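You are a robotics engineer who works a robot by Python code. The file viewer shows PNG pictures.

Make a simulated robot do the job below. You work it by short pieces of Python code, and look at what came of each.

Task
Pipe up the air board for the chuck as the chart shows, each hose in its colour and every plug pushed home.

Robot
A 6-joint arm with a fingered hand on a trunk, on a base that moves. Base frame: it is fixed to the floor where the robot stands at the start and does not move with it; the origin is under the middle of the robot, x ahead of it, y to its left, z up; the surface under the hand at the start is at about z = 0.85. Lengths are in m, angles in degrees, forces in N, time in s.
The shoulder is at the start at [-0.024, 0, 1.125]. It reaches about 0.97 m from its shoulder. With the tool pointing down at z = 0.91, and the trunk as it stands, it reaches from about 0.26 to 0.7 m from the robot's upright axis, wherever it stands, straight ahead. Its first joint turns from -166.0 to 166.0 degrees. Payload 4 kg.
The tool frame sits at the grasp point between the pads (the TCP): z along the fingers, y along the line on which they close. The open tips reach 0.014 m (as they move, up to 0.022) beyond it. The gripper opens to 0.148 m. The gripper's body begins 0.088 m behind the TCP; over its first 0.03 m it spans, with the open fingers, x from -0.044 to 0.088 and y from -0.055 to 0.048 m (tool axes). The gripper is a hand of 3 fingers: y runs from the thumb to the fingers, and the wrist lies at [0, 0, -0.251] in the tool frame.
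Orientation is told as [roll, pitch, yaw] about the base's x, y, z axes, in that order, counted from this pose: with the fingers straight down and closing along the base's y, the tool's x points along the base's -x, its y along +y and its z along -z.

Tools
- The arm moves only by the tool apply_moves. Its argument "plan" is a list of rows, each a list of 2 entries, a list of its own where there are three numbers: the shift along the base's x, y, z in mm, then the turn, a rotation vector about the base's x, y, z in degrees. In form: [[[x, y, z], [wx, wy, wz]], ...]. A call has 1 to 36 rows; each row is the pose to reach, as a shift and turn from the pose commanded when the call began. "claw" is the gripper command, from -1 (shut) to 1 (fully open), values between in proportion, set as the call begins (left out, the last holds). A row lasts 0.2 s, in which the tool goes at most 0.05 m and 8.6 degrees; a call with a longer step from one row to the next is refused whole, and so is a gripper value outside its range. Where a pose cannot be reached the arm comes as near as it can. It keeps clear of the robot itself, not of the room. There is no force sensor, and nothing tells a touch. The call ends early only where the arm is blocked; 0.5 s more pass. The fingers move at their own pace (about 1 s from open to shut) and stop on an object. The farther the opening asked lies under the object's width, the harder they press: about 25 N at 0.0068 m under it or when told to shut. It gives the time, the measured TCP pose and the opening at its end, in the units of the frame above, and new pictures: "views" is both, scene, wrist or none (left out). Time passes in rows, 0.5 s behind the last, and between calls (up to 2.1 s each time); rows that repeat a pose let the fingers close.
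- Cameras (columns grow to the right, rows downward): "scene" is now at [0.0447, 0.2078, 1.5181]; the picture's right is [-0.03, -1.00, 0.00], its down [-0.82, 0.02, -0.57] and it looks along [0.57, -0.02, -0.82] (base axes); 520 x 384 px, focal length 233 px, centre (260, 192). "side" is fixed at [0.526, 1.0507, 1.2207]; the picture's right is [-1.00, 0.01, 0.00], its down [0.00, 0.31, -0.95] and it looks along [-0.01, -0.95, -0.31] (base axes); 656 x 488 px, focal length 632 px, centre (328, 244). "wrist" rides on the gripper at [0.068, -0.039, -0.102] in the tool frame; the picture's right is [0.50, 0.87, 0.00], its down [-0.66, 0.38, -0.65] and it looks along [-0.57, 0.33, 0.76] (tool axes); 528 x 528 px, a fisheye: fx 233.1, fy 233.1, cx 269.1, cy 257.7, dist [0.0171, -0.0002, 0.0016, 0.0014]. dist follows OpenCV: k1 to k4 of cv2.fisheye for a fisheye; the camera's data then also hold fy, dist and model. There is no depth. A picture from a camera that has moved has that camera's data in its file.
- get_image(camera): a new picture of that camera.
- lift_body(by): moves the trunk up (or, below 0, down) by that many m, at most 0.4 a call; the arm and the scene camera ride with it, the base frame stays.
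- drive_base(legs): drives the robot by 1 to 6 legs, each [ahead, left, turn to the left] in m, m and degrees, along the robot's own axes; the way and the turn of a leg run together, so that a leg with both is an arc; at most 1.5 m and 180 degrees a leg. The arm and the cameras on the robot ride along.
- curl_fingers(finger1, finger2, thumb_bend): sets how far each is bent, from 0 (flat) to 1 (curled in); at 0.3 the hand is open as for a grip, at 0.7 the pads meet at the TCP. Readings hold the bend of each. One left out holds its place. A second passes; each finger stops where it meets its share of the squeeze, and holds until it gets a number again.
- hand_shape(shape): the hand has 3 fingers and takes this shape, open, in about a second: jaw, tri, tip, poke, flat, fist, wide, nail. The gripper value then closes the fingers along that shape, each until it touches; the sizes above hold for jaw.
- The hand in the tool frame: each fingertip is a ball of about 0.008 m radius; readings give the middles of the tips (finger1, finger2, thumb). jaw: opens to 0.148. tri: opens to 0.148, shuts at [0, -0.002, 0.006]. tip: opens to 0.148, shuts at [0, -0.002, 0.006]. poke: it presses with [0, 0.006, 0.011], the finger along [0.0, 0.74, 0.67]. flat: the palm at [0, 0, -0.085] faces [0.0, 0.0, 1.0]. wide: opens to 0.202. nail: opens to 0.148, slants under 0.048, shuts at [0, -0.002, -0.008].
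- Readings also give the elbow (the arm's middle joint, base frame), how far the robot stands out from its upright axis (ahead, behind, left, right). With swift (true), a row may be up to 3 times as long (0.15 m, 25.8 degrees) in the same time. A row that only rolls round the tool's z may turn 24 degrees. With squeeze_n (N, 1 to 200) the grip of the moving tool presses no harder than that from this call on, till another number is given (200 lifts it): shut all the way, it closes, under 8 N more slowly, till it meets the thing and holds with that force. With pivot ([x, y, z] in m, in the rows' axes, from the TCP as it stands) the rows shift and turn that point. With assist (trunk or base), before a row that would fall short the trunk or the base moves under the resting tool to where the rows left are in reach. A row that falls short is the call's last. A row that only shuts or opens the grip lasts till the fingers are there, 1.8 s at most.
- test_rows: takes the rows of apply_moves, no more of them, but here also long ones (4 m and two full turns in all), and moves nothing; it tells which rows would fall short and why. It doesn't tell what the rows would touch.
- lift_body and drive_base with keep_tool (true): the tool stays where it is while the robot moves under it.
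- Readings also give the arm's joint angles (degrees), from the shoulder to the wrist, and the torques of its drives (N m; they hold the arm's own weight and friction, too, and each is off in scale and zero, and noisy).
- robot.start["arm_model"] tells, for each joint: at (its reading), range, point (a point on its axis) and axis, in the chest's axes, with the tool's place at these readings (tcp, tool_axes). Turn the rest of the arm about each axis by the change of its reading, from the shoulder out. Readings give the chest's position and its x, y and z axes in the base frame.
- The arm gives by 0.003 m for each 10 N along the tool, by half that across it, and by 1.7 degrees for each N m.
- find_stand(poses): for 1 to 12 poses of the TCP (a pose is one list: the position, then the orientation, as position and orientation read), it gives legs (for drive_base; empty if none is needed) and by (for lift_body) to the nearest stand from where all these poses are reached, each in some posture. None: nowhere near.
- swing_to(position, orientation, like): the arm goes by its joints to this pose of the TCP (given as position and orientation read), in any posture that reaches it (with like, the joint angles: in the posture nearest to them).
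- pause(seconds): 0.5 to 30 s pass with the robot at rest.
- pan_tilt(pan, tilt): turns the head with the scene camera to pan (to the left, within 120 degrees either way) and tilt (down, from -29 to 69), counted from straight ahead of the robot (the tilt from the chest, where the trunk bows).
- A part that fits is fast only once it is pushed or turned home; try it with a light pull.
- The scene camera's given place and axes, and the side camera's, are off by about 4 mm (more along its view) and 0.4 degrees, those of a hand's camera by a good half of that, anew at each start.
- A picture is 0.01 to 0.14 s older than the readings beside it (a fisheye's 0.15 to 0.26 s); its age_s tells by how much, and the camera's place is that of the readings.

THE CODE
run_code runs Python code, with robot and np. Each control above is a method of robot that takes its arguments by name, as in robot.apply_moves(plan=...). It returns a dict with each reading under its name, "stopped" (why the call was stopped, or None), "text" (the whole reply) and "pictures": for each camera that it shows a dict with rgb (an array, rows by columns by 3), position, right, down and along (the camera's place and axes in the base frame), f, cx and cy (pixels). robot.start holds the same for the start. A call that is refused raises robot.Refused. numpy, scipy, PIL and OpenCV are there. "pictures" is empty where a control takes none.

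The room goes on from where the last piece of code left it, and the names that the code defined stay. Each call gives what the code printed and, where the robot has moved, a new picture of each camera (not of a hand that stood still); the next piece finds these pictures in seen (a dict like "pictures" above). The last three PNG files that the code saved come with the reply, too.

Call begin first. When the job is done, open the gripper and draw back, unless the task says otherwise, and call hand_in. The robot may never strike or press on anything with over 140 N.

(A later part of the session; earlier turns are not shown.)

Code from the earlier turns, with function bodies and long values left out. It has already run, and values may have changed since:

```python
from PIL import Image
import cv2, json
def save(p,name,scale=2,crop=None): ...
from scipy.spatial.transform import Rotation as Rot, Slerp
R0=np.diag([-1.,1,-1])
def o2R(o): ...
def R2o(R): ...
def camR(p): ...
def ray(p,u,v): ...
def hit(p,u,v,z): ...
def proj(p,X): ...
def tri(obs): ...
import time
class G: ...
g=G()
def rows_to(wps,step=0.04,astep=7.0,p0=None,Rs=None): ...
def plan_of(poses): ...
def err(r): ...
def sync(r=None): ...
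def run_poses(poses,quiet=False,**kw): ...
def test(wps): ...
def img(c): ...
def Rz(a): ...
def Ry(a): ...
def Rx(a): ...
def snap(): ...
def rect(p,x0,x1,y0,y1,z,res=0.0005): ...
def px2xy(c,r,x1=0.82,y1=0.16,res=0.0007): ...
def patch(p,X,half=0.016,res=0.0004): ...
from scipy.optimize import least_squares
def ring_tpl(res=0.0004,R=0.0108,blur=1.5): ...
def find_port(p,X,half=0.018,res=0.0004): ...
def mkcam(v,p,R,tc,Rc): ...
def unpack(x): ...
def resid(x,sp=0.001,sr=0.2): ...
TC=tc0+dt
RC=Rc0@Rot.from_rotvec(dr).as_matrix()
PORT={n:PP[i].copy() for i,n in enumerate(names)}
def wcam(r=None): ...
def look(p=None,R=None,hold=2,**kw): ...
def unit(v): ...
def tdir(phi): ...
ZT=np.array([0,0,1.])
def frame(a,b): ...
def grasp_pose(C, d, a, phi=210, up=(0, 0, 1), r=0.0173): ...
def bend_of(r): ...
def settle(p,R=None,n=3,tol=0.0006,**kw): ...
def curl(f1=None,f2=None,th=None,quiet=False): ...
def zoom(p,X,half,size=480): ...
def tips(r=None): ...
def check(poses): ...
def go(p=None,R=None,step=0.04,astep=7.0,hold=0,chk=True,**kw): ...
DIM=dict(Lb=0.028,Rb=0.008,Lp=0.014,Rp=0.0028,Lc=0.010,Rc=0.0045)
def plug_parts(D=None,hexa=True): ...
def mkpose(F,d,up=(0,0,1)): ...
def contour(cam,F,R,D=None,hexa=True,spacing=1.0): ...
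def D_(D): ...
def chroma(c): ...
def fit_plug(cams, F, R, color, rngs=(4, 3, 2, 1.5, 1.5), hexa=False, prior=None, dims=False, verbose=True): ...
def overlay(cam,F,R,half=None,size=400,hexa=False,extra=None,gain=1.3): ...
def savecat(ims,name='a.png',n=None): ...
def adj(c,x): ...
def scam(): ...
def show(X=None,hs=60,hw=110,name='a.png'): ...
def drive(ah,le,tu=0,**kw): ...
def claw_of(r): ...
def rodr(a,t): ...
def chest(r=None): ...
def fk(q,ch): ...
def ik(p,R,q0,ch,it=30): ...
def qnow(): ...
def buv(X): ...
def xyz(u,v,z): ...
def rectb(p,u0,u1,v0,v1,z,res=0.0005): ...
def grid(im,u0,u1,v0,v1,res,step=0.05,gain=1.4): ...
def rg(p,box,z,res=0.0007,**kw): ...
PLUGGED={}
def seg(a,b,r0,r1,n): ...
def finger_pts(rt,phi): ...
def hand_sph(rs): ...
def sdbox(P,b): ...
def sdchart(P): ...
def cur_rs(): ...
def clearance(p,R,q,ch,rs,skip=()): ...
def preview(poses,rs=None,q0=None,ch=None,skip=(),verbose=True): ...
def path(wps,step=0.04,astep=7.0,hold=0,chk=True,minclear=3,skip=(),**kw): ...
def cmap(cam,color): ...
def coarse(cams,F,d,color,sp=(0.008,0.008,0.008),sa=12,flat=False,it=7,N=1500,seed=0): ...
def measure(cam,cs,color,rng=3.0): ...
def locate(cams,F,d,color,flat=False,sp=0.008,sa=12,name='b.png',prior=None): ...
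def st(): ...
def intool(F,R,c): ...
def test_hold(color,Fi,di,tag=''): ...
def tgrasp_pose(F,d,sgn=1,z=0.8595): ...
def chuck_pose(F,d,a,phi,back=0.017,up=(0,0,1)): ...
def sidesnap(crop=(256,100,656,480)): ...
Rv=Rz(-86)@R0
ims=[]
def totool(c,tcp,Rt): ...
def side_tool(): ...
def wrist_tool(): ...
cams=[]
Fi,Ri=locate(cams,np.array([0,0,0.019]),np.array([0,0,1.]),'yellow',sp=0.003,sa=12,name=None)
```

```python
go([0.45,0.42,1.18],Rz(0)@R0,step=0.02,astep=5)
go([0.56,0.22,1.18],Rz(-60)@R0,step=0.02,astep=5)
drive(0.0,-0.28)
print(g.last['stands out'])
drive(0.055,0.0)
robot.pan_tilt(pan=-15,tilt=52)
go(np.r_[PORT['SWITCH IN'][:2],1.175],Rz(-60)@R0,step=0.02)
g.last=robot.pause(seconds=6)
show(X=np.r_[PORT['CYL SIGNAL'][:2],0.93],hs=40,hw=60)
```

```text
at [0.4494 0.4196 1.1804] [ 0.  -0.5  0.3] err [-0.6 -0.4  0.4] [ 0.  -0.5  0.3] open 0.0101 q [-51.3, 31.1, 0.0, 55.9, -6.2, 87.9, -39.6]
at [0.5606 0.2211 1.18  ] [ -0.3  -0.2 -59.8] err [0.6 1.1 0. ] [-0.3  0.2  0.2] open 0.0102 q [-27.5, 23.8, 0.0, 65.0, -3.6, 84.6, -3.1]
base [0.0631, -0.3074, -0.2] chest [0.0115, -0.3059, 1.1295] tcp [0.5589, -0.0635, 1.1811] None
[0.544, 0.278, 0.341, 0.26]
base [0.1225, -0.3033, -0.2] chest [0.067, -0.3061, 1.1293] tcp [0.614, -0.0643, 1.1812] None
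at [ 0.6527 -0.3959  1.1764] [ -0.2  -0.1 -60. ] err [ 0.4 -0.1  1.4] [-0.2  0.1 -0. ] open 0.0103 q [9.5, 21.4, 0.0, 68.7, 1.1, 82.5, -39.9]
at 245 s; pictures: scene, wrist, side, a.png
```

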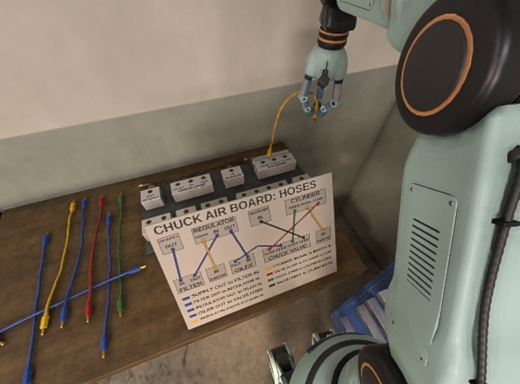

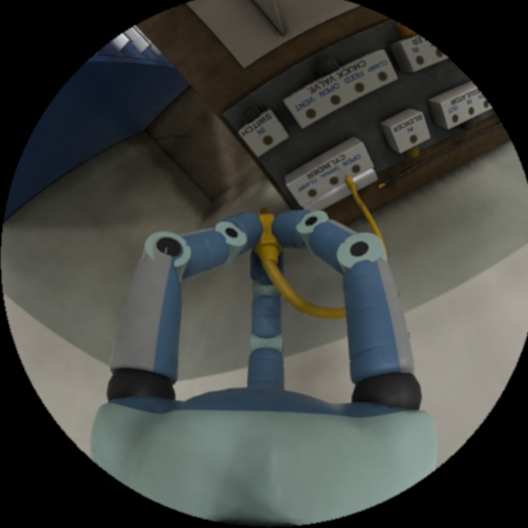

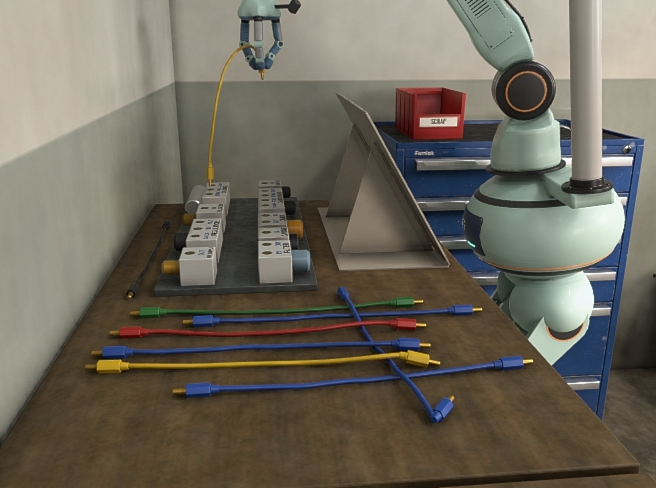

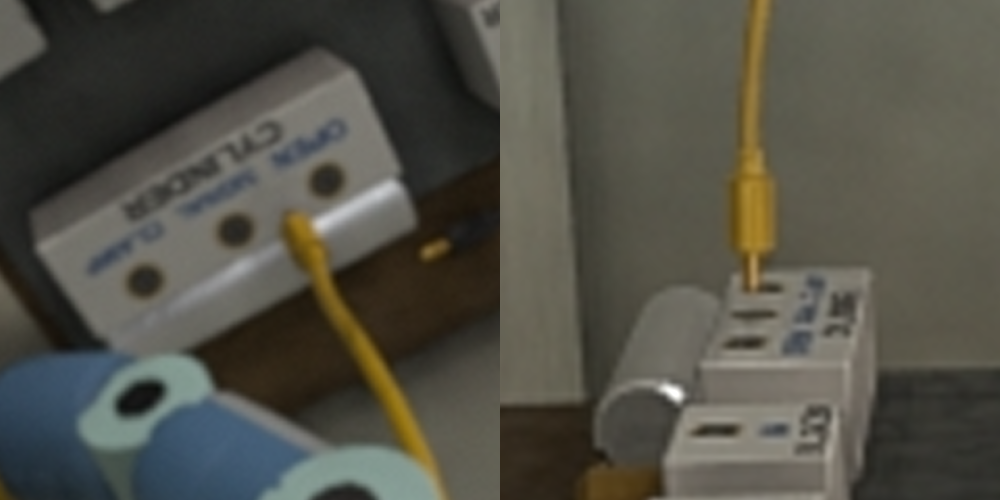

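```python
def register(w,verbose=True,smin=0.9):
    ob=[]
    for n,X in PORT.items():
        if n in PLUGGED: continue
        dd=X-w['position']; D=np.linalg.norm(dd); uv=proj(w,X)
        if D>0.47 or np.hypot(uv[0]-264,uv[1]-262)>243 or -dd[2]/D<0.45: continue
        blur=max(1.5,D/233/0.0004*0.9); t,m=ring_tpl(blur=blur)
        pa=patch(w,X,0.016)[...,2].astype(np.float32); mm=cv2.matchTemplate(pa,t,cv2.TM_CCOEFF_NORMED,mask=m); mm[~np.isfinite(mm)]=-1
        i,j=np.unravel_index(np.argmax(mm),mm.shape); s=mm[i,j]
        if s<smin or i in(0,mm.shape[0]-1) or j in(0,mm.shape[1]-1): continue
        di=0.5*(mm[i-1,j]-mm[i+1,j])/(mm[i-1,j]-2*s+mm[i+1,j]); dj=0.5*(mm[i,j-1]-mm[i,j+1])/(mm[i,j-1]-2*s+mm[i,j+1]); c=(mm.shape[0]-1)/2
        ob.append((n,X,proj(w,X+np.array([i+di-c,j+dj-c,0])*0.0004)))
    if not ob:
        if verbose: print('register: no ports'); 
        return w
    Xs=np.array([o[1] for o in ob]); Us=np.array([o[2] for o in ob])
    mk=lambda x:mkcam(w,w['tcp']+x[:3],Rot.from_rotvec(x[3:]).as_matrix()@w['Rt'],TC,RC)
    s=least_squares(lambda x:np.r_[((proj(mk(x),Xs)-Us)/0.12).ravel(),x[:3]/0.001,x[3:]/np.radians(0.1)],np.zeros(6),x_scale=0.001,loss='soft_l1')
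    c=mk(s.x); c['tcp']=w['tcp']+s.x[:3]; c['Rt']=Rot.from_rotvec(s.x[3:]).as_matrix()@w['Rt']
    if verbose: print('register: %d ports, shift'%len(ob),(s.x[:3]*1000).round(1),np.degrees(s.x[3:]).round(2),'rms %.2f'%np.sqrt(np.mean((proj(c,Xs)-Us)**2)))
    return c
w=register(wcam()); s=scam()
Fh,Rh=locate([w,s],np.r_[PORT['CYL SIGNAL'][:2]+[0,0.012],0.932],[0,0,-1],'yellow',sp=0.008,sa=6,name=None)
tip=Fh+DIM['Lp']*Rh[:,0]; print('tip-port (uvz mm)',(buv(tip)-buv(PORT['CYL SIGNAL']))*1000)
savecat([overlay(c,Fh,Rh,size=400,extra=[PORT['CYL SIGNAL']]) for c in (w,s)])
```

```text
register: 9 ports, shift [-0.8  0.9 -0.3] [-0.04  0.    0.02] rms 0.05
fit F [ 0.7635 -0.3091  0.9348] d [ 0.0524  0.0953 -0.9941] n [26, 54] med px 0.23 
  coarse score 1.04 uv [ 0.7341 -0.3736  0.9348]
tip-port (uvz mm) [-1.07   23.0239 13.3718]
at 245 s; pictures: a.png
```

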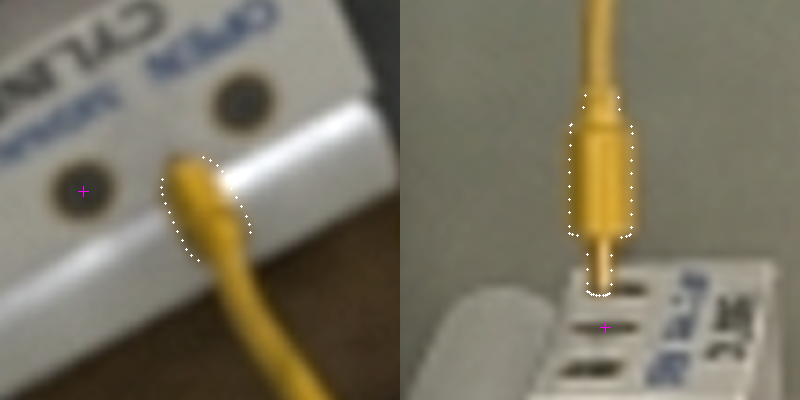

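```python
def mv(du,dv,dz,step=0.006,hold=1,**kw): return go(g.p+xyz(du,dv,dz)/1000,step=step,hold=hold,quiet=True,**kw)
def wait(t): g.last=robot.pause(seconds=t)
def hang(port,color,Fg,dg=(0,0,-1),sp=0.003,name='a.png',extra_cams=()):
    w=register(wcam()); s=scam(); cams=[w,s]+list(extra_cams)
    F,R=locate(cams,Fg,dg,color,sp=sp,sa=5,name=None)
    tip=F+DIM['Lp']*R[:,0]; e=(buv(tip)-buv(PORT[port]))*1000; print('tip-port (uvz mm)',e.round(1),'tilt uv',(np.degrees(buv(R[:,0])[:2])).round(1))
    if name: savecat([overlay(c,F,R,size=360,extra=[PORT[port]]) for c in cams],name)
    return F,R,e
mv(1,-23,-9,step=0.003); wait(6)
Fh,Rh,e=hang('CYL SIGNAL','yellow',Fh+xyz(1,-23,-9)/1000,Rh[:,0])
```

```text
register: 8 ports, shift [-0.7  0.7  0.7] [-0.03 -0.    0.01] rms 0.05
fit F [ 0.7703 -0.3315  0.9271] d [ 0.0672  0.0833 -0.9943] n [26, 50] med px 0.17 
  coarse score 0.99 uv [ 0.7389 -0.3965  0.9271]
tip-port (uvz mm) [ 3.9 -0.1  5.7] tilt uv [4.2 4.4]
at 253 s; pictures: scene, wrist, side, a.png
```

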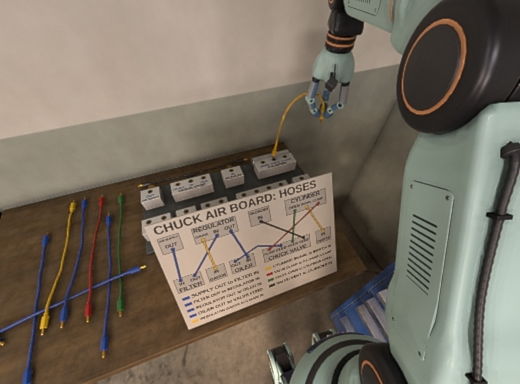

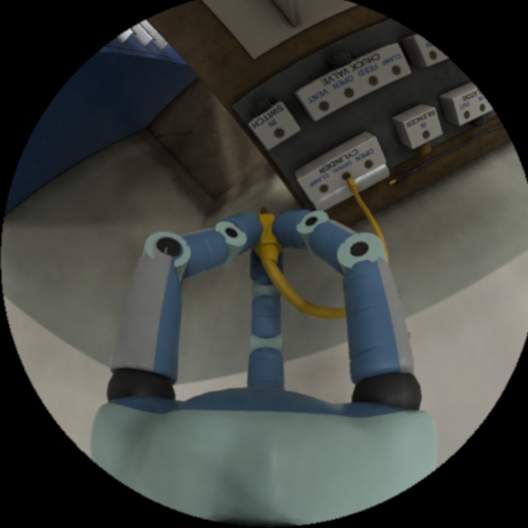

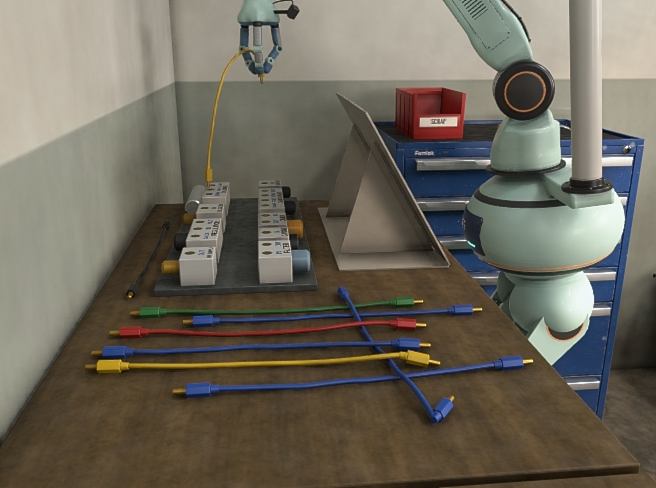

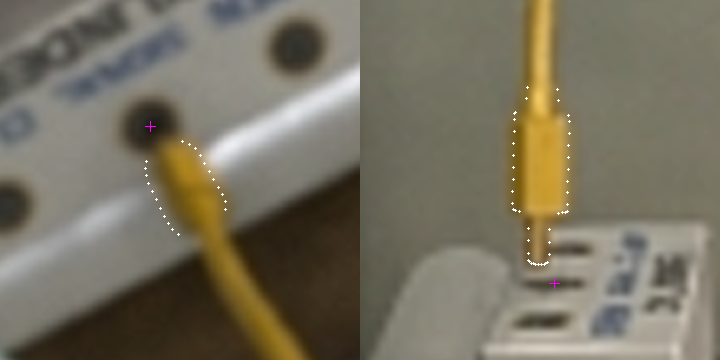

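```python
ims=[];X=PORT['CYL SIGNAL']+[0,0,0.015]
for k in range(6):
    wait(0.5 if k<3 else 3); w=register(wcam(),False); s=scam()
    F,R=fit_plug([w,s],Fh,Rh,'yellow',rngs=(2.5,1.5,1.5),verbose=False); print(g.last['clock'],((buv(F+DIM['Lp']*R[:,0])-buv(PORT['CYL SIGNAL']))*1000).round(1))
    ims.append(np.vstack([zoom(w,X,16,220),zoom(s,X,16,220)]))
savecat(ims)
```

```text
253.3 [ 3.8 -0.1  5.5]
253.8 [4.8 0.2 5.9]
254.9 [ 7.  -4.5  2.8]
258.4 [-0.1 -8.5 15.6]
261.9 [ 1.8 -0.2  4.3]
264.9 [ 1.8 -0.5  4.3]
at 265 s; pictures: scene, wrist, side, a.png
```

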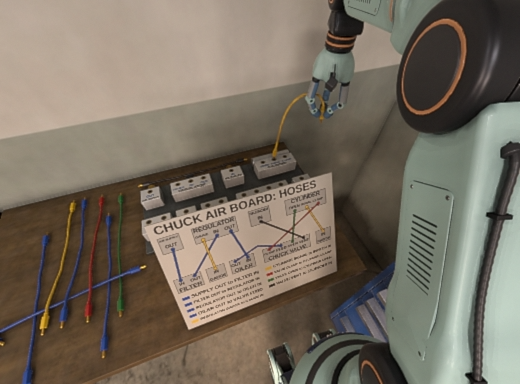

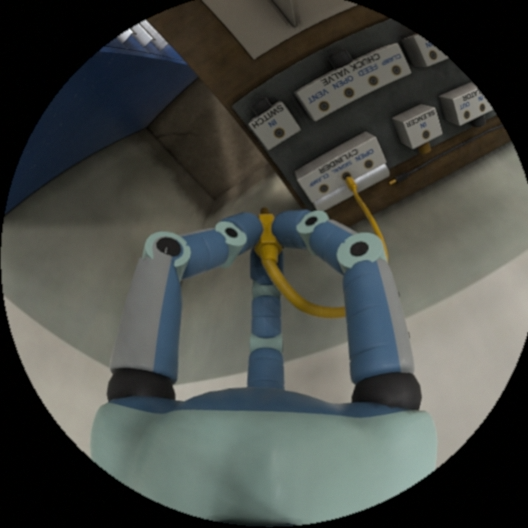

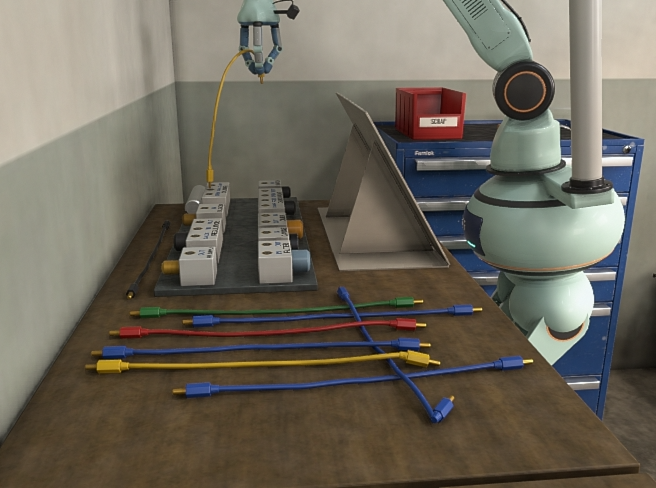

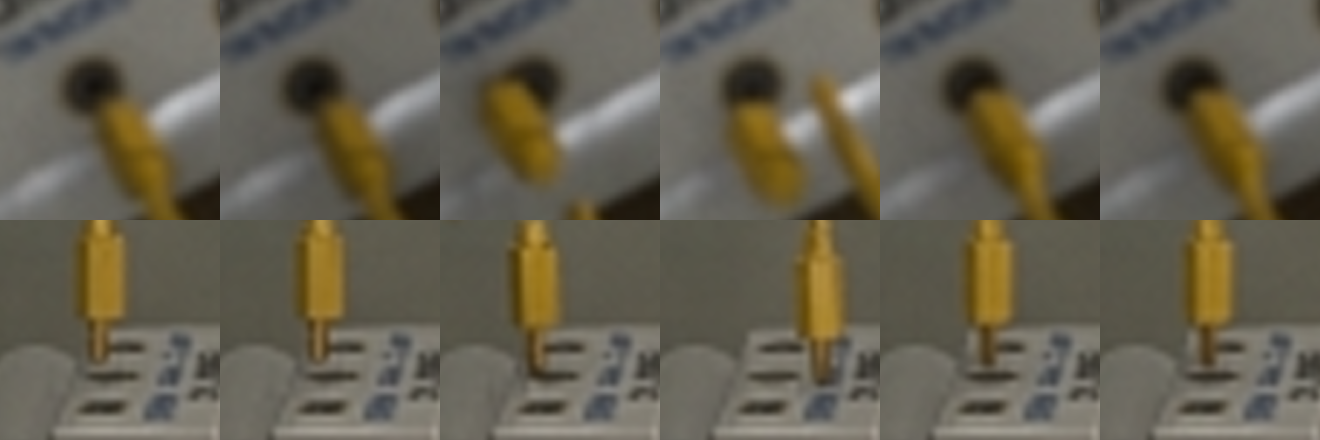

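```python
def blob(c,color,X,half):
    u,v=proj(c,X).round().astype(int); m=cmap(c,color)[v-half:v+half+1,u-half:u+half+1]; yy,xx=np.mgrid[-half:half+1,-half:half+1]
    return np.array([(m*xx).sum(),(m*yy).sum()])/m.sum()
for k in range(16):
    wait(1.0); s=scam(); print(g.last['clock'],blob(s,'yellow',PORT['CYL SIGNAL']+[0,0,0.03],14).round(2),g.last['position'],g.last['fingertips'][0],g.last['chest position'])
```

```text
265.9 [ 0.17 -2.08] [0.6562, -0.4177, 1.165] [0.0104, 0.0059, 0.005] [0.0681, -0.3062, 1.1287]
266.9 [ 0.14 -2.08] [0.6562, -0.4177, 1.165] [0.0104, 0.0059, 0.005] [0.0681, -0.3062, 1.1287]
267.9 [ 0.19 -2.05] [0.6562, -0.4177, 1.165] [0.0104, 0.0059, 0.005] [0.0681, -0.3062, 1.1287]
268.9 [ 0.16 -2.04] [0.6562, -0.4177, 1.165] [0.0104, 0.0059, 0.005] [0.0681, -0.3062, 1.1287]
269.9 [ 0.17 -2.03] [0.6562, -0.4177, 1.165] [0.0104, 0.0059, 0.005] [0.0681, -0.3062, 1.1287]
270.9 [ 0.16 -2.04] [0.6562, -0.4177, 1.165] [0.0104, 0.0059, 0.005] [0.0681, -0.3062, 1.1287]
271.9 [ 0.17 -2.12] [0.6562, -0.4177, 1.165] [0.0104, 0.0059, 0.005] [0.0681, -0.3062, 1.1287]
273.0 [-0.66 -3.28] [0.6562, -0.4177, 1.165] [0.0104, 0.0059, 0.005] [0.0681, -0.3062, 1.1287]
274.1 [-0.86 -3.09] [0.6562, -0.4177, 1.165] [0.0104, 0.0059, 0.005] [0.0681, -0.3062, 1.1287]
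275.1 [-0.11 -2.79] [0.6562, -0.4177, 1.165] [0.0104, 0.0059, 0.005] [0.0681, -0.3062, 1.1287]
276.1 [-0.74 -3.58] [0.6562, -0.4177, 1.165] [0.0104, 0.0059, 0.005] [0.0681, -0.3062, 1.1287]
277.2 [ 3.6 -2.7] [0.6562, -0.4177, 1.165] [0.0104, 0.0059, 0.005] [0.0681, -0.3062, 1.1287]
278.2 [ 0.89 -2.34] [0.6562, -0.4177, 1.165] [0.0104, 0.0059, 0.005] [0.0681, -0.3062, 1.1287]
279.3 [ 2.63 -1.14] [0.6563, -0.4177, 1.165] [0.0104, 0.0059, 0.005] [0.0681, -0.3062, 1.1287]
280.4 [ 1.59 -3.62] [0.6562, -0.4177, 1.165] [0.0104, 0.0059, 0.005] [0.0681, -0.3062, 1.1287]
281.4 [0.78 0.11] [0.6563, -0.4177, 1.165] [0.0104, 0.0059, 0.005] [0.0681, -0.3062, 1.1287]
at 281 s; pictures: scene, wrist, side
```

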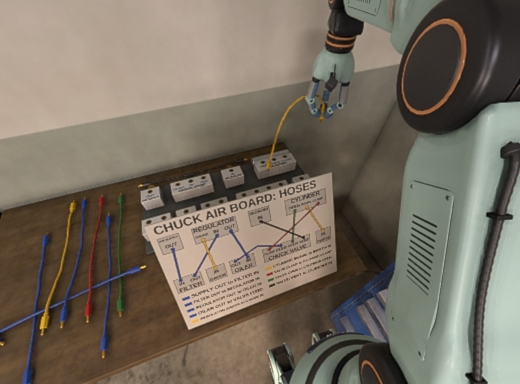

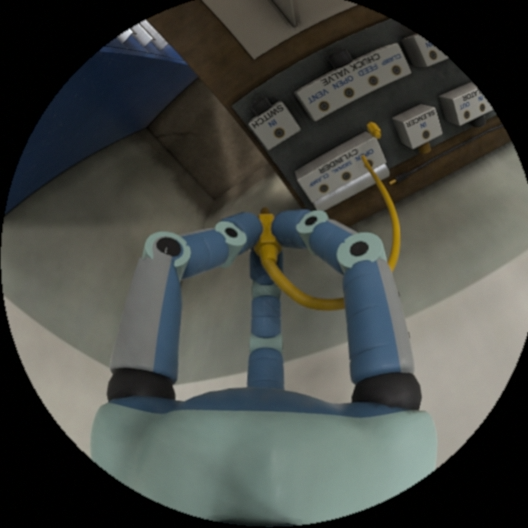

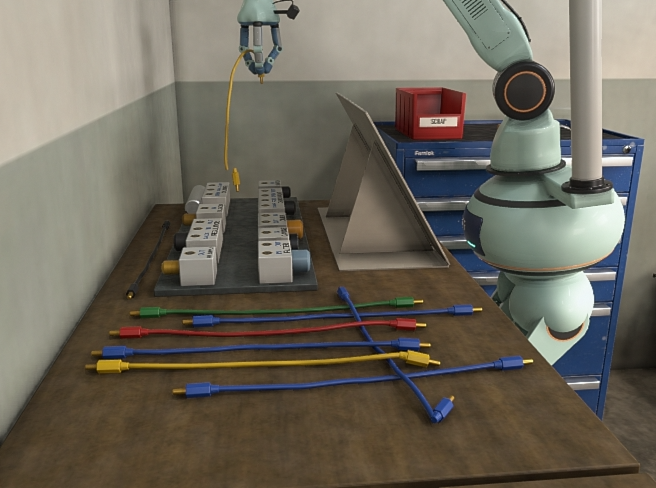

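```python
def quiet(color,X,half=30,tmax=40,dt=0.6,need=2):
    t0=g.last['clock']; prev=None; k=0
    while g.last['clock']-t0<tmax:
        wait(dt); s=scam(); b=blob(s,color,X,half)
        k=k+1 if prev is not None and np.abs(b-prev).max()<0.12 else 0
        prev=b
        if k>=need: print('quiet after %.1f s'%(g.last['clock']-t0)); return True
    print('not quiet'); return False
X=PORT['CYL SIGNAL']+[0,0,0.03]
quiet('yellow',X)
Fh,Rh,e=hang('CYL SIGNAL','yellow',PORT['CYL SIGNAL']+[0,0,0.02],Rh[:,0],sp=0.006)
```

```text
not quiet
register: 9 ports, shift [-0.7  0.7  0.9] [-0.05 -0.03  0.04] rms 0.08
fit F [ 0.9185 -0.3217  0.7013] d [-0.8439 -0.2935 -0.4491] n [38, 0] med px 0.22 
  coarse score 0.49 uv [ 0.8875 -0.3994  0.7013]
tip-port (uvz mm) [ 138.8   -7.3 -212.1] tilt uv [-49.6 -12.6]
at 322 s; pictures: scene, wrist, side, a.png
```

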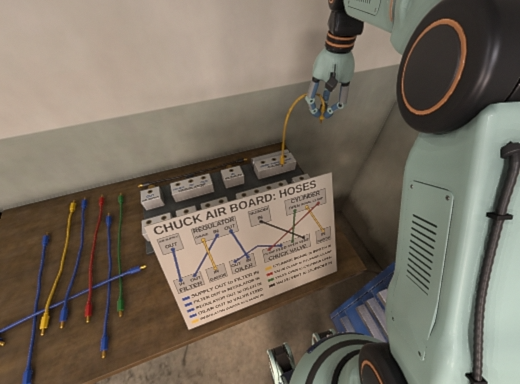

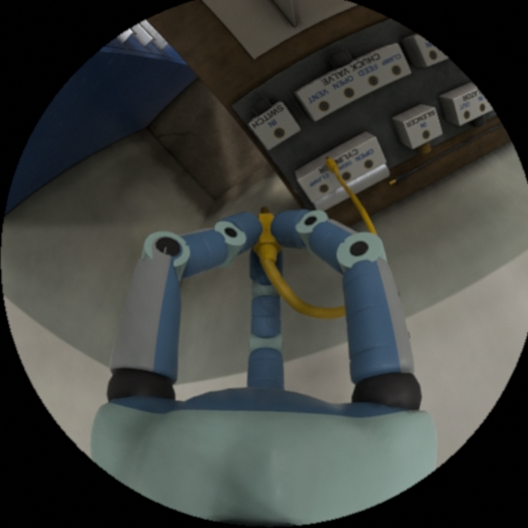

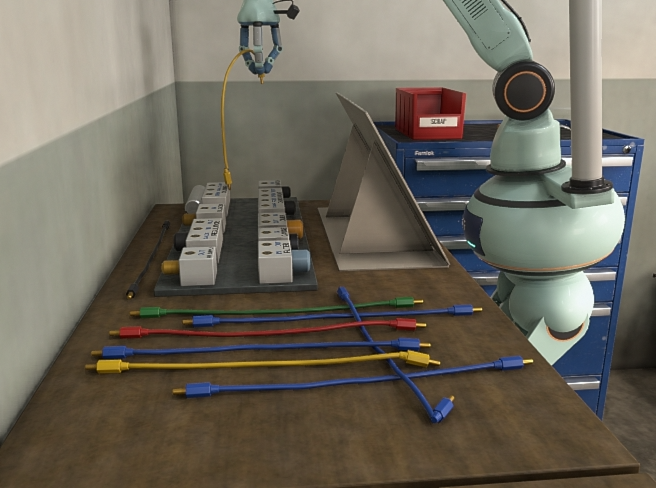

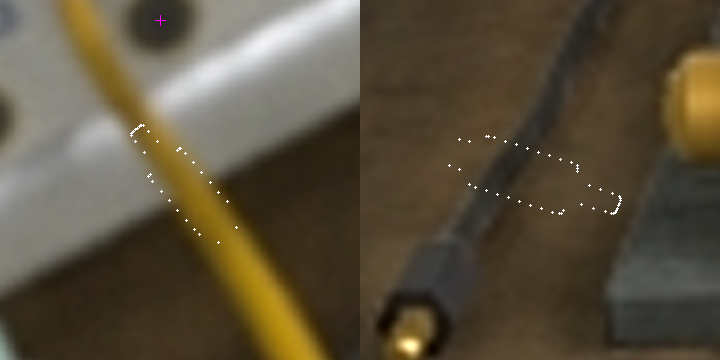

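```python
t0=time.time()
mv(0,0,30,step=0.005)
X=PORT['CYL SIGNAL']+[0,0,0.06]; out=[]
for k in range(30):
    wait(0.7); s=scam(); out.append(blob(s,'yellow',X,28).round(1)[0])
print(out,g.last['clock'],time.time()-t0); st()
show(hs=30,hw=120)
```

```text
[np.float64(0.8), np.float64(1.4), np.float64(5.6), np.float64(-1.5), np.float64(-1.3), np.float64(3.3), np.float64(2.9), np.float64(-1.7), np.float64(0.4), np.float64(2.1), np.float64(-1.8), np.float64(3.6), np.float64(0.2), np.float64(2.0), np.float64(1.7), np.float64(-1.5), np.float64(1.0), np.float64(0.6), np.float64(-0.3), np.float64(0.3), np.float64(2.6), np.float64(0.1), np.float64(-0.2), np.float64(1.7), np.float64(2.2), np.float64(-0.3), np.float64(-0.7), np.float64(1.3), np.float64(1.9), np.float64(-0.6)] 348.5 72.83740568161011
tips(tool) [[11.2, 6.3, 4.9], [-9.1, 4.8, 5.1], [-0.3, -11.2, 4.1]] open 0.0105 tq [0.71, -19.97, 0.59, -7.14, 0.11, 0.04, 0.01]
at 349 s; pictures: scene, wrist, side, a.png
```

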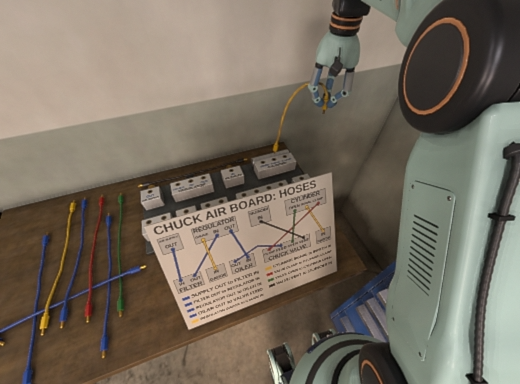

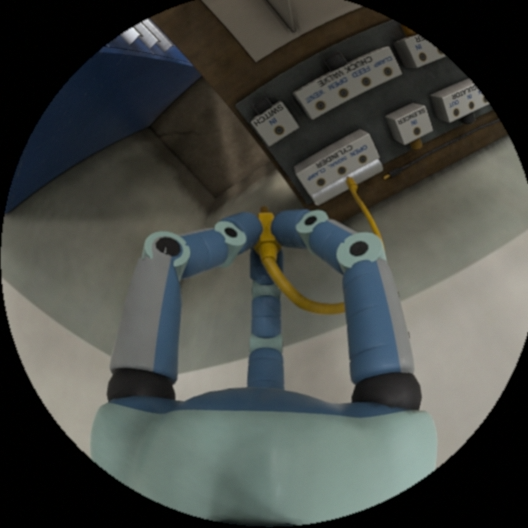

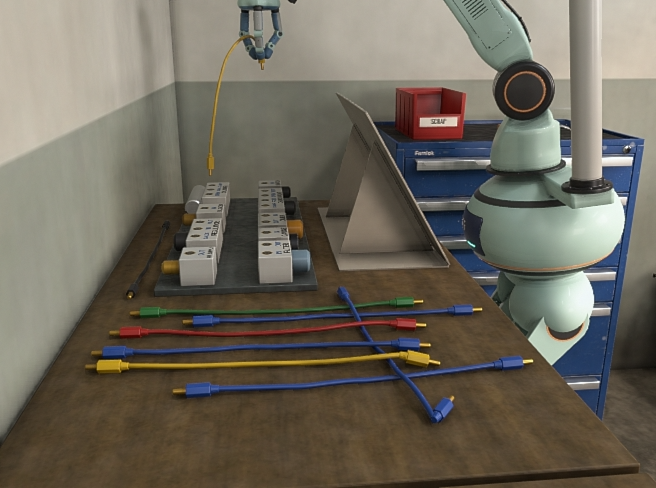

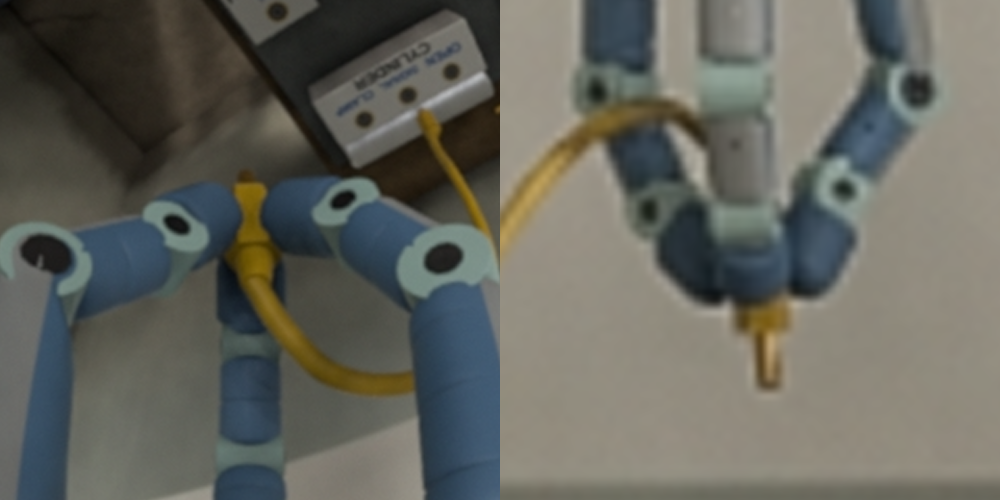

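```python
mv(-1.5,0,-30,step=0.01,hold=0); mv(0,0,-7,step=0.002); wait(1.5)
Fh,Rh,e=hang('CYL SIGNAL','yellow',PORT['CYL SIGNAL']+[0,0,0.014],[0,0,-1],sp=0.004); print(g.last['position'])
```

```text
register: 8 ports, shift [-0.5 -0.   0.2] [-0.08 -0.    0.  ] rms 0.05
fit F [ 0.8813 -0.3144  0.7424] d [-0.9591 -0.2565 -0.1194] n [37, 6] med px 0.26 
  coarse score 0.46 uv [ 0.851  -0.3889  0.7424]
tip-port (uvz mm) [ 100.7    3.8 -166.3] tilt uv [-56.   -9.9]
[0.6539, -0.4184, 1.1592]
at 355 s; pictures: scene, wrist, side, a.png
```

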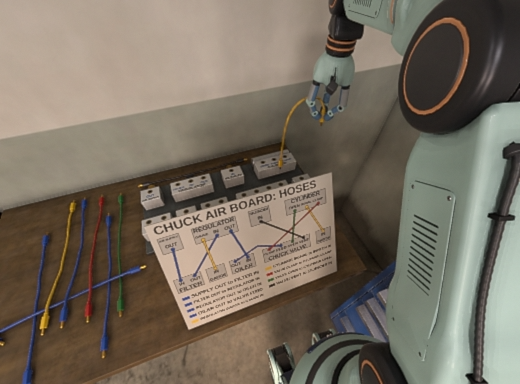

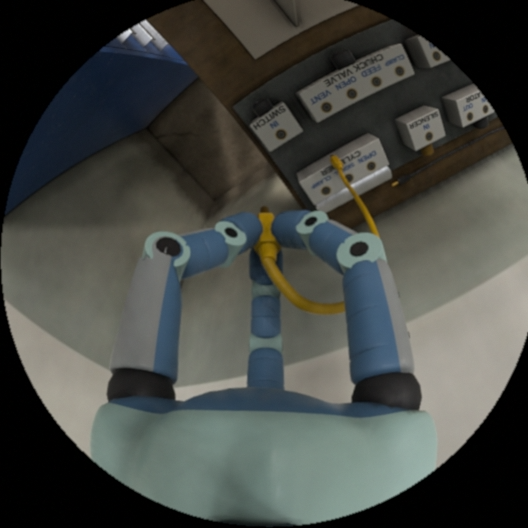

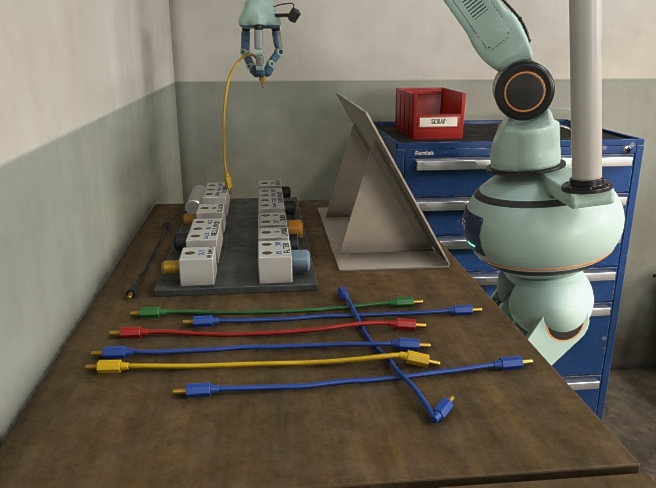

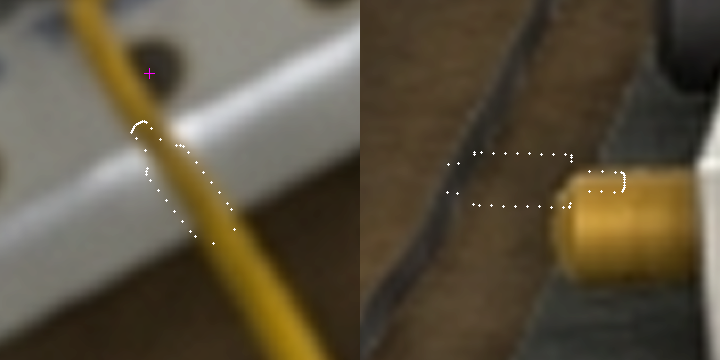

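```python
ims=[]
for k in range(12):
    wait(0.5); s=scam(); ims.append(cv2.resize(s['rgb'][30:215,185:285],None,fx=2,fy=2,interpolation=cv2.INTER_CUBIC))
savecat(ims,n=6)
```

```text
at 364 s; pictures: scene, wrist, side, a.png
```

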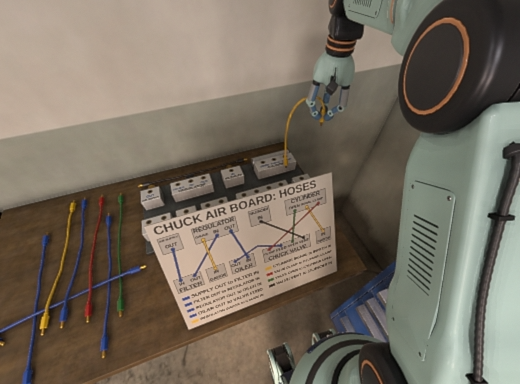

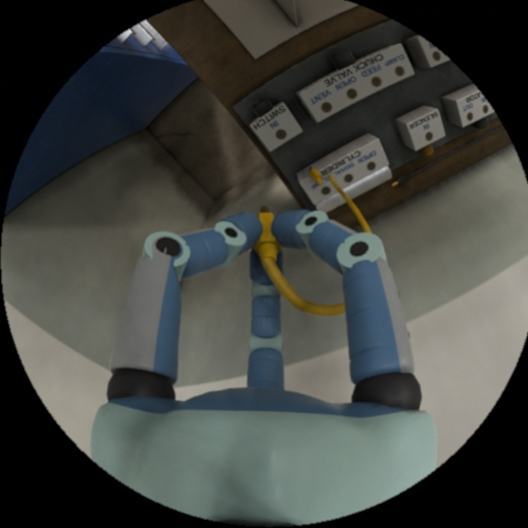

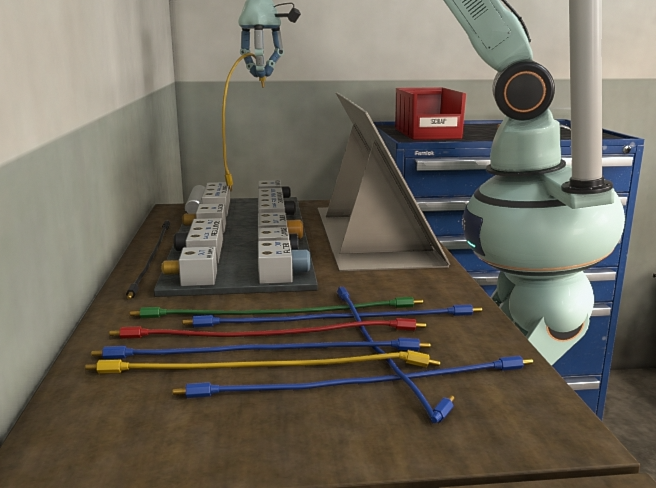

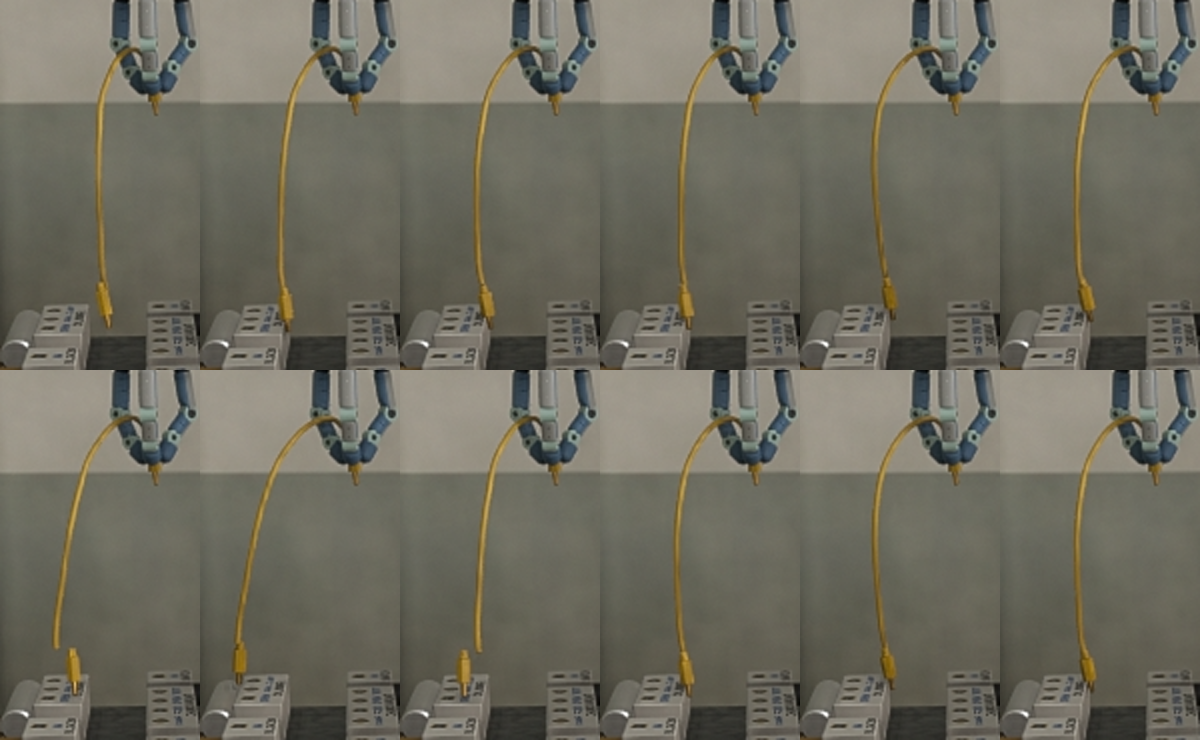

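```python
mv(0,0,35,step=0.01)
go(xyz(0.64,-0.325,1.19),Rz(-5)@R0,step=0.012,astep=3,hold=8)
go(xyz(0.64,-0.325,1.12),step=0.012)
go(xyz(0.63,-0.38,1.04),step=0.012)
go(xyz(0.616,-0.4503,0.975),step=0.01,hold=4)
wait(1.5)
w=register(wcam()); s=scam()
X=PORT['SWITCH IN']+[0,0,0.025]
savecat([zoom(w,X,70,500),zoom(s,X,30,500)])
```

```text
at [ 0.6643 -0.267   1.1904] [ 0.3  0.  -4.9] err [-1.3  1.8  0.4] [ 0.3 -0.   0.1] open 0.0106 q [-4.5, 22.6, 0.0, 64.2, -0.3, 85.5, -80.8]
at [ 0.6629 -0.2691  1.1204] [ 0.3  0.1 -4.9] err [-2.7 -0.3  0.4] [0.3 0.1 0.1] open 0.0106 q [-4.2, 23.1, 0.0, 74.9, -0.2, 74.4, -81.1]
at [ 0.6604 -0.3231  1.0405] [-0.1  0.1 -5.1] err [0.1 1.4 0.5] [-0.1  0.1 -0.1] open 0.0104 q [1.5, 26.0, 0.0, 83.9, 0.1, 62.6, -86.8]
at [ 0.6516 -0.3951  0.9762] [-0.1  0.1 -5.1] err [-0.8  0.6  1.2] [-0.1  0.1 -0.1] open 0.0104 q [9.0, 30.2, 0.0, 87.9, 1.3, 54.4, -95.0]
register: 6 ports, shift [ 0.6 -0.4 -0.1] [-0.06 -0.12  0.03] rms 0.17
at 383 s; pictures: scene, wrist, side, a.png
```

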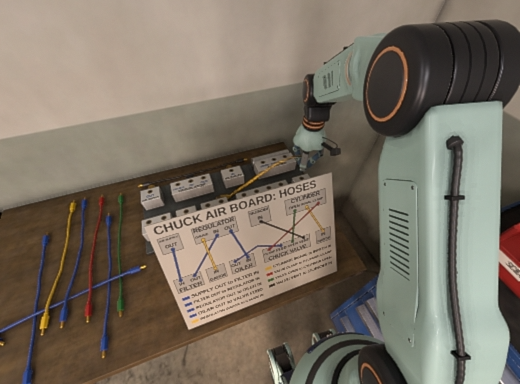

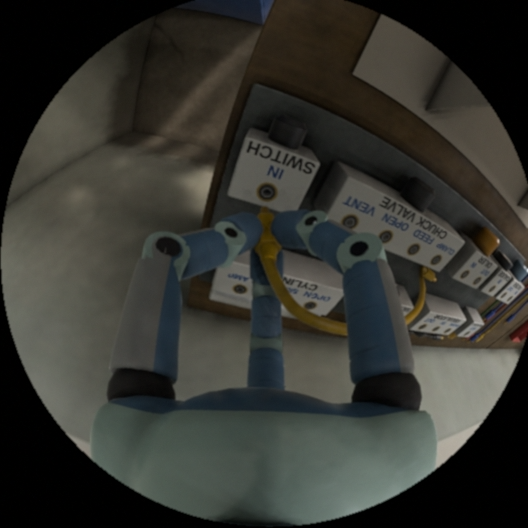

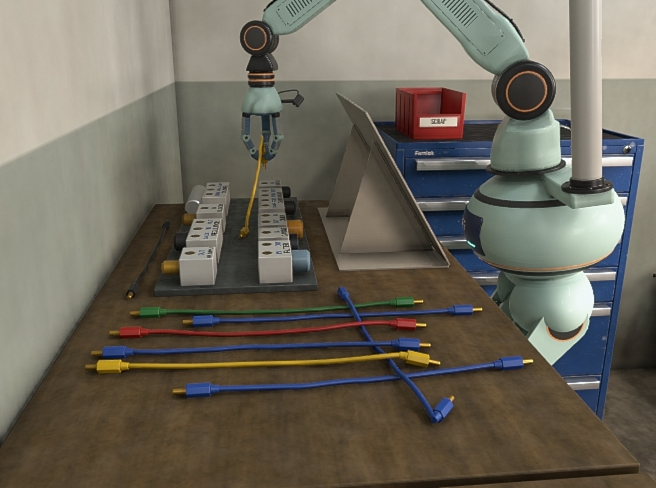

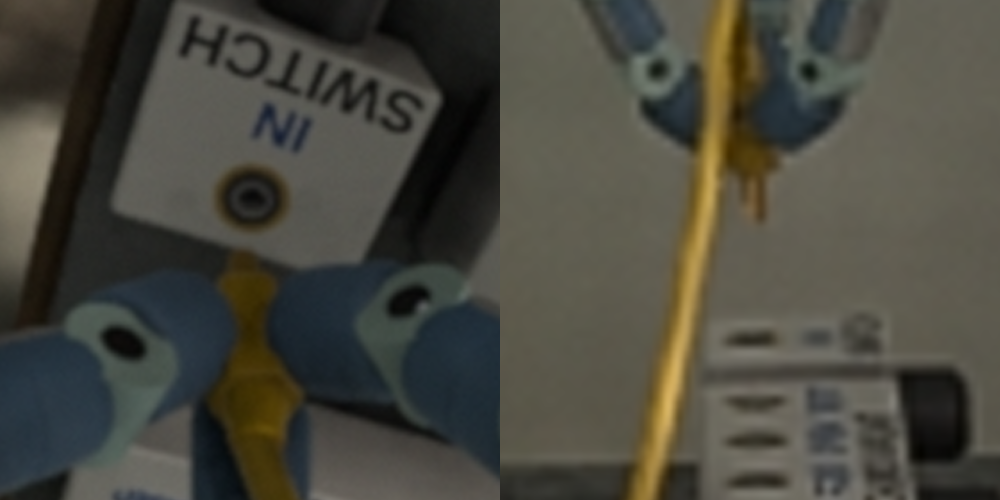

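```python
def circum(t):
    A=2*(t[1:,:2]-t[0,:2]); b=(t[1:,:2]**2).sum(1)-(t[0,:2]**2).sum(); return np.linalg.solve(A,b)
_contour=contour
def contour(cam,F,R,D=None,hexa=True,spacing=1.0):
    out=_contour(cam,F,R,D,hexa,spacing)
    if 'occ' in cam and out:
        keep=np.ones(len(out),bool); q=np.array([c[4] for c in out]); dF=np.linalg.norm(F-0.013*R[:,0]-cam['position'])
        for sp_ in cam['occ']:
            dd=np.linalg.norm(sp_[:3]-cam['position'])
            if dd<dF+0.002: keep&=np.linalg.norm(q-proj(cam,sp_[:3]),axis=1)>cam['f']*sp_[3]/dd+1.0
        out=[c for c,k in zip(out,keep) if k]
    return out
def occ_tool():
    L=[]
    for t,ph in zip(np.array(g.last['fingertips']),[30,150,270]):
        e=tdir(ph); L+=[np.r_[t+s*(0.74*e-0.67*ZT),0.0098] for s in (0,0.006,0.012,0.018,0.026,0.034)]
    return np.array(L)
def wrist_tool():
    w=wcam(); c=totool(w,w['tcp'],w['Rt']); c['occ']=occ_tool(); return c
def side_tool(reg=True):
    w=register(wcam(),False) if reg else dict(tcp=np.array(g.last['position']),Rt=o2R(g.last['orientation']))
    c=totool(scam(),w['tcp'],w['Rt']); c['occ']=occ_tool(); return c
def inhand(cams,color,F0,d0,name='a.png',size=300):
    t=np.array(g.last['fingertips']); cc=np.r_[circum(t)*0.5,t[:,2].mean()]
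    def prior(F,R):
        d=R[:,0]; X=F+d*(cc[2]-F[2])/d[2]; return np.r_[(X-cc)[:2]/0.0005*2]
    F,R=fit_plug(cams,*mkpose(F0,d0),color,rngs=(3,2,1.5,1.5),prior=prior,verbose=True)
    tip=F+DIM['Lp']*R[:,0]; print('in hand F',(F*1000).round(1),'tip',(tip*1000).round(1),'tilt xy',np.degrees(R[:2,0]).round(1),'centre',(cc*1000).round(1))
    if name: savecat([overlay(c,F,R,size=size,half=0.028*c['f']/np.linalg.norm(c['position']),gain=1.7) for c in cams],name)
    return F,R
wt=wrist_tool(); cams=[wt,side_tool()]
inhand([wt],'yellow',Fi,Ri[:,0],name='b.png',size=600)
for yaw in (-45,30):
    go(None,Rz(yaw)@R0,astep=5,hold=2,quiet=True); cams.append(side_tool())
go(None,Rz(-5)@R0,astep=5,hold=2,quiet=True); cams.append(wrist_tool())
inhand(cams[1:4],'yellow',Fi,Ri[:,0],name=None)
Fi2,Ri2=inhand(cams,'yellow',Fi,Ri[:,0],size=280)
```

```text
fit F [ 0.0003 -0.001   0.0238] d [-0.0062 -0.0757  0.9971] n [28] med px 0.28 
in hand F [ 0.3 -1.  23.8] tip [ 0.2 -2.1 38.4] tilt xy [-0.4 -4.3] centre [ 0.4 -0.1  4.8]
fit F [ 0.0016 -0.0013  0.0216] d [ 0.0644 -0.0741  0.9952] n [23, 18, 21] med px 0.2 
in hand F [ 1.6 -1.3 21.6] tip [ 2.6 -2.4 36.1] tilt xy [ 3.7 -4.2] centre [ 0.4 -0.1  4.8]
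fit F [ 0.001  -0.0017  0.0214] d [ 0.0377 -0.0595  0.9975] n [27, 25, 18, 17, 25] med px 0.22 
in hand F [ 1.  -1.7 21.4] tip [ 1.5 -2.6 36. ] tilt xy [ 2.2 -3.4] centre [ 0.4 -0.1  4.8]
at 391 s; pictures: scene, wrist, side, b.png, a.png
```

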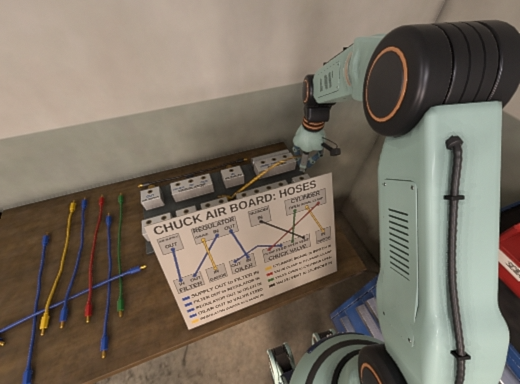

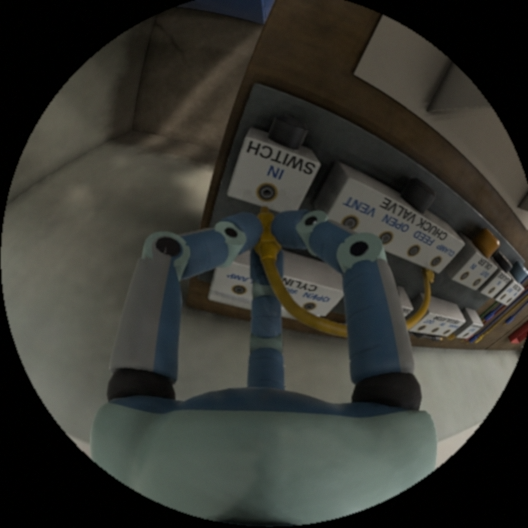

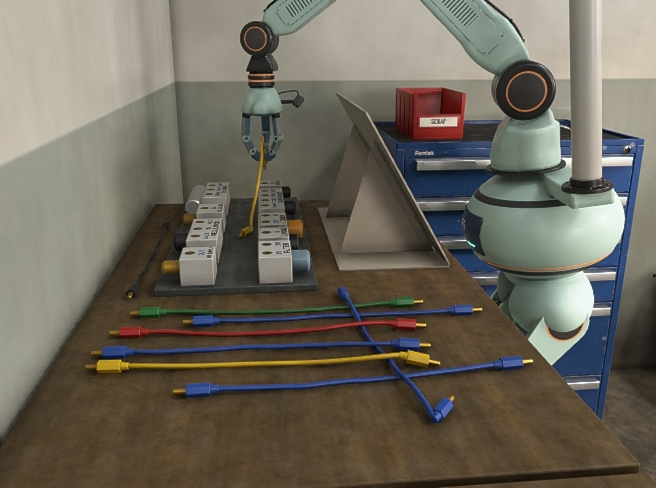

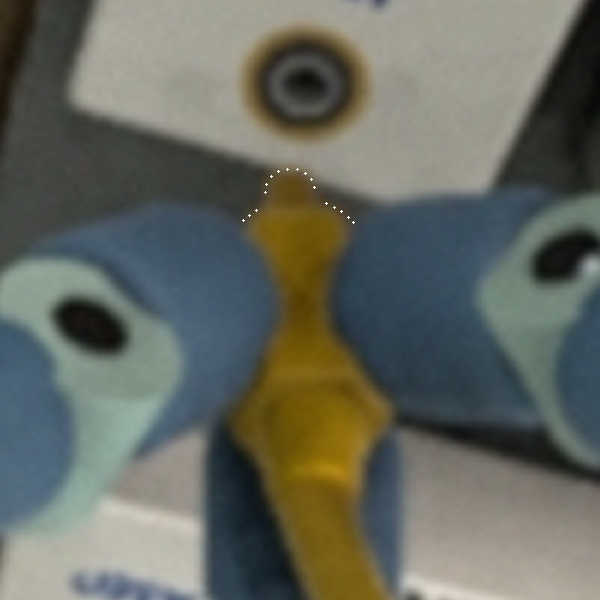

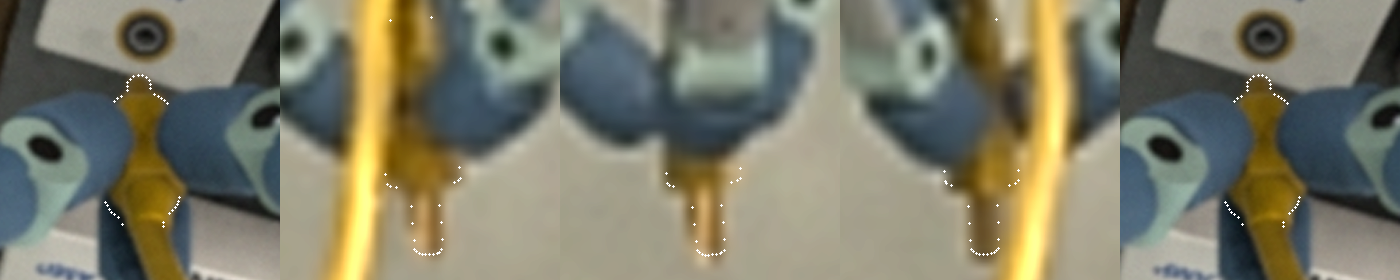

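```python
def upright(d_tool,yaw):
    R=Rz(yaw)@R0; dw=R@unit(d_tool); ax=np.cross(dw,[0,0,-1.]); ang=np.arcsin(min(1,np.linalg.norm(ax)))
    return Rot.from_rotvec(unit(ax)*ang if ang>1e-6 else np.zeros(3)).as_matrix()@R
def tip_err(port,tip):
    w=register(wcam(),False); g.w=w; return w['tcp']+w['Rt']@tip-PORT[port]
def align(port,tip,dtool,yaw,h=0.003,n=4,tol=0.0005):
    R=upright(dtool,yaw); p=PORT[port]+[0,0,h]-R@tip
    go(p+[0,0,0.006],R,step=0.01,astep=4,hold=1,quiet=True,minclear=-3)
    e=tip_err(port,tip); go(g.p-(e-[0,0,h]),step=0.004,hold=2,quiet=True,chk=False)
    for i in range(n):
        e=tip_err(port,tip); print('tip err uvz',(buv(e)*1000).round(1))
        if np.hypot(e[0],e[1])<tol and abs(e[2]-h)<0.0015: break
        if i<n-1: go(g.p-(e-[0,0,h])*[0.85,0.85,0.5],hold=2,quiet=True,chk=False)
def portview(port,F,R,name='a.png',ret=False):
    w=register(wcam(),False); s=scam(); Fw=w['tcp']+w['Rt']@F; Rw=w['Rt']@R
    for c in (w,s): c['occ']=np.c_[w['tcp']+occ_tool()[:,:3]@w['Rt'].T,occ_tool()[:,3]]
    ims=[overlay(w,Fw+0*Rw[:,0],Rw,size=420,half=48,extra=[PORT[port]],gain=1.7),overlay(s,Fw,Rw,size=420,half=20,extra=[PORT[port]],gain=1.7)]
    if ret: return ims
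    savecat(ims,name)
Fi,Ri=Fi2,Ri2; tip=Fi+DIM['Lp']*Ri[:,0]
align('SWITCH IN',tip,Ri[:,0],-5)
portview('SWITCH IN',Fi,Ri)
```

```text
tip err uvz [ 0.6 -0.   2.3]
tip err uvz [-0.4  0.2  2.4]
at 395 s; pictures: scene, wrist, side, a.png
```

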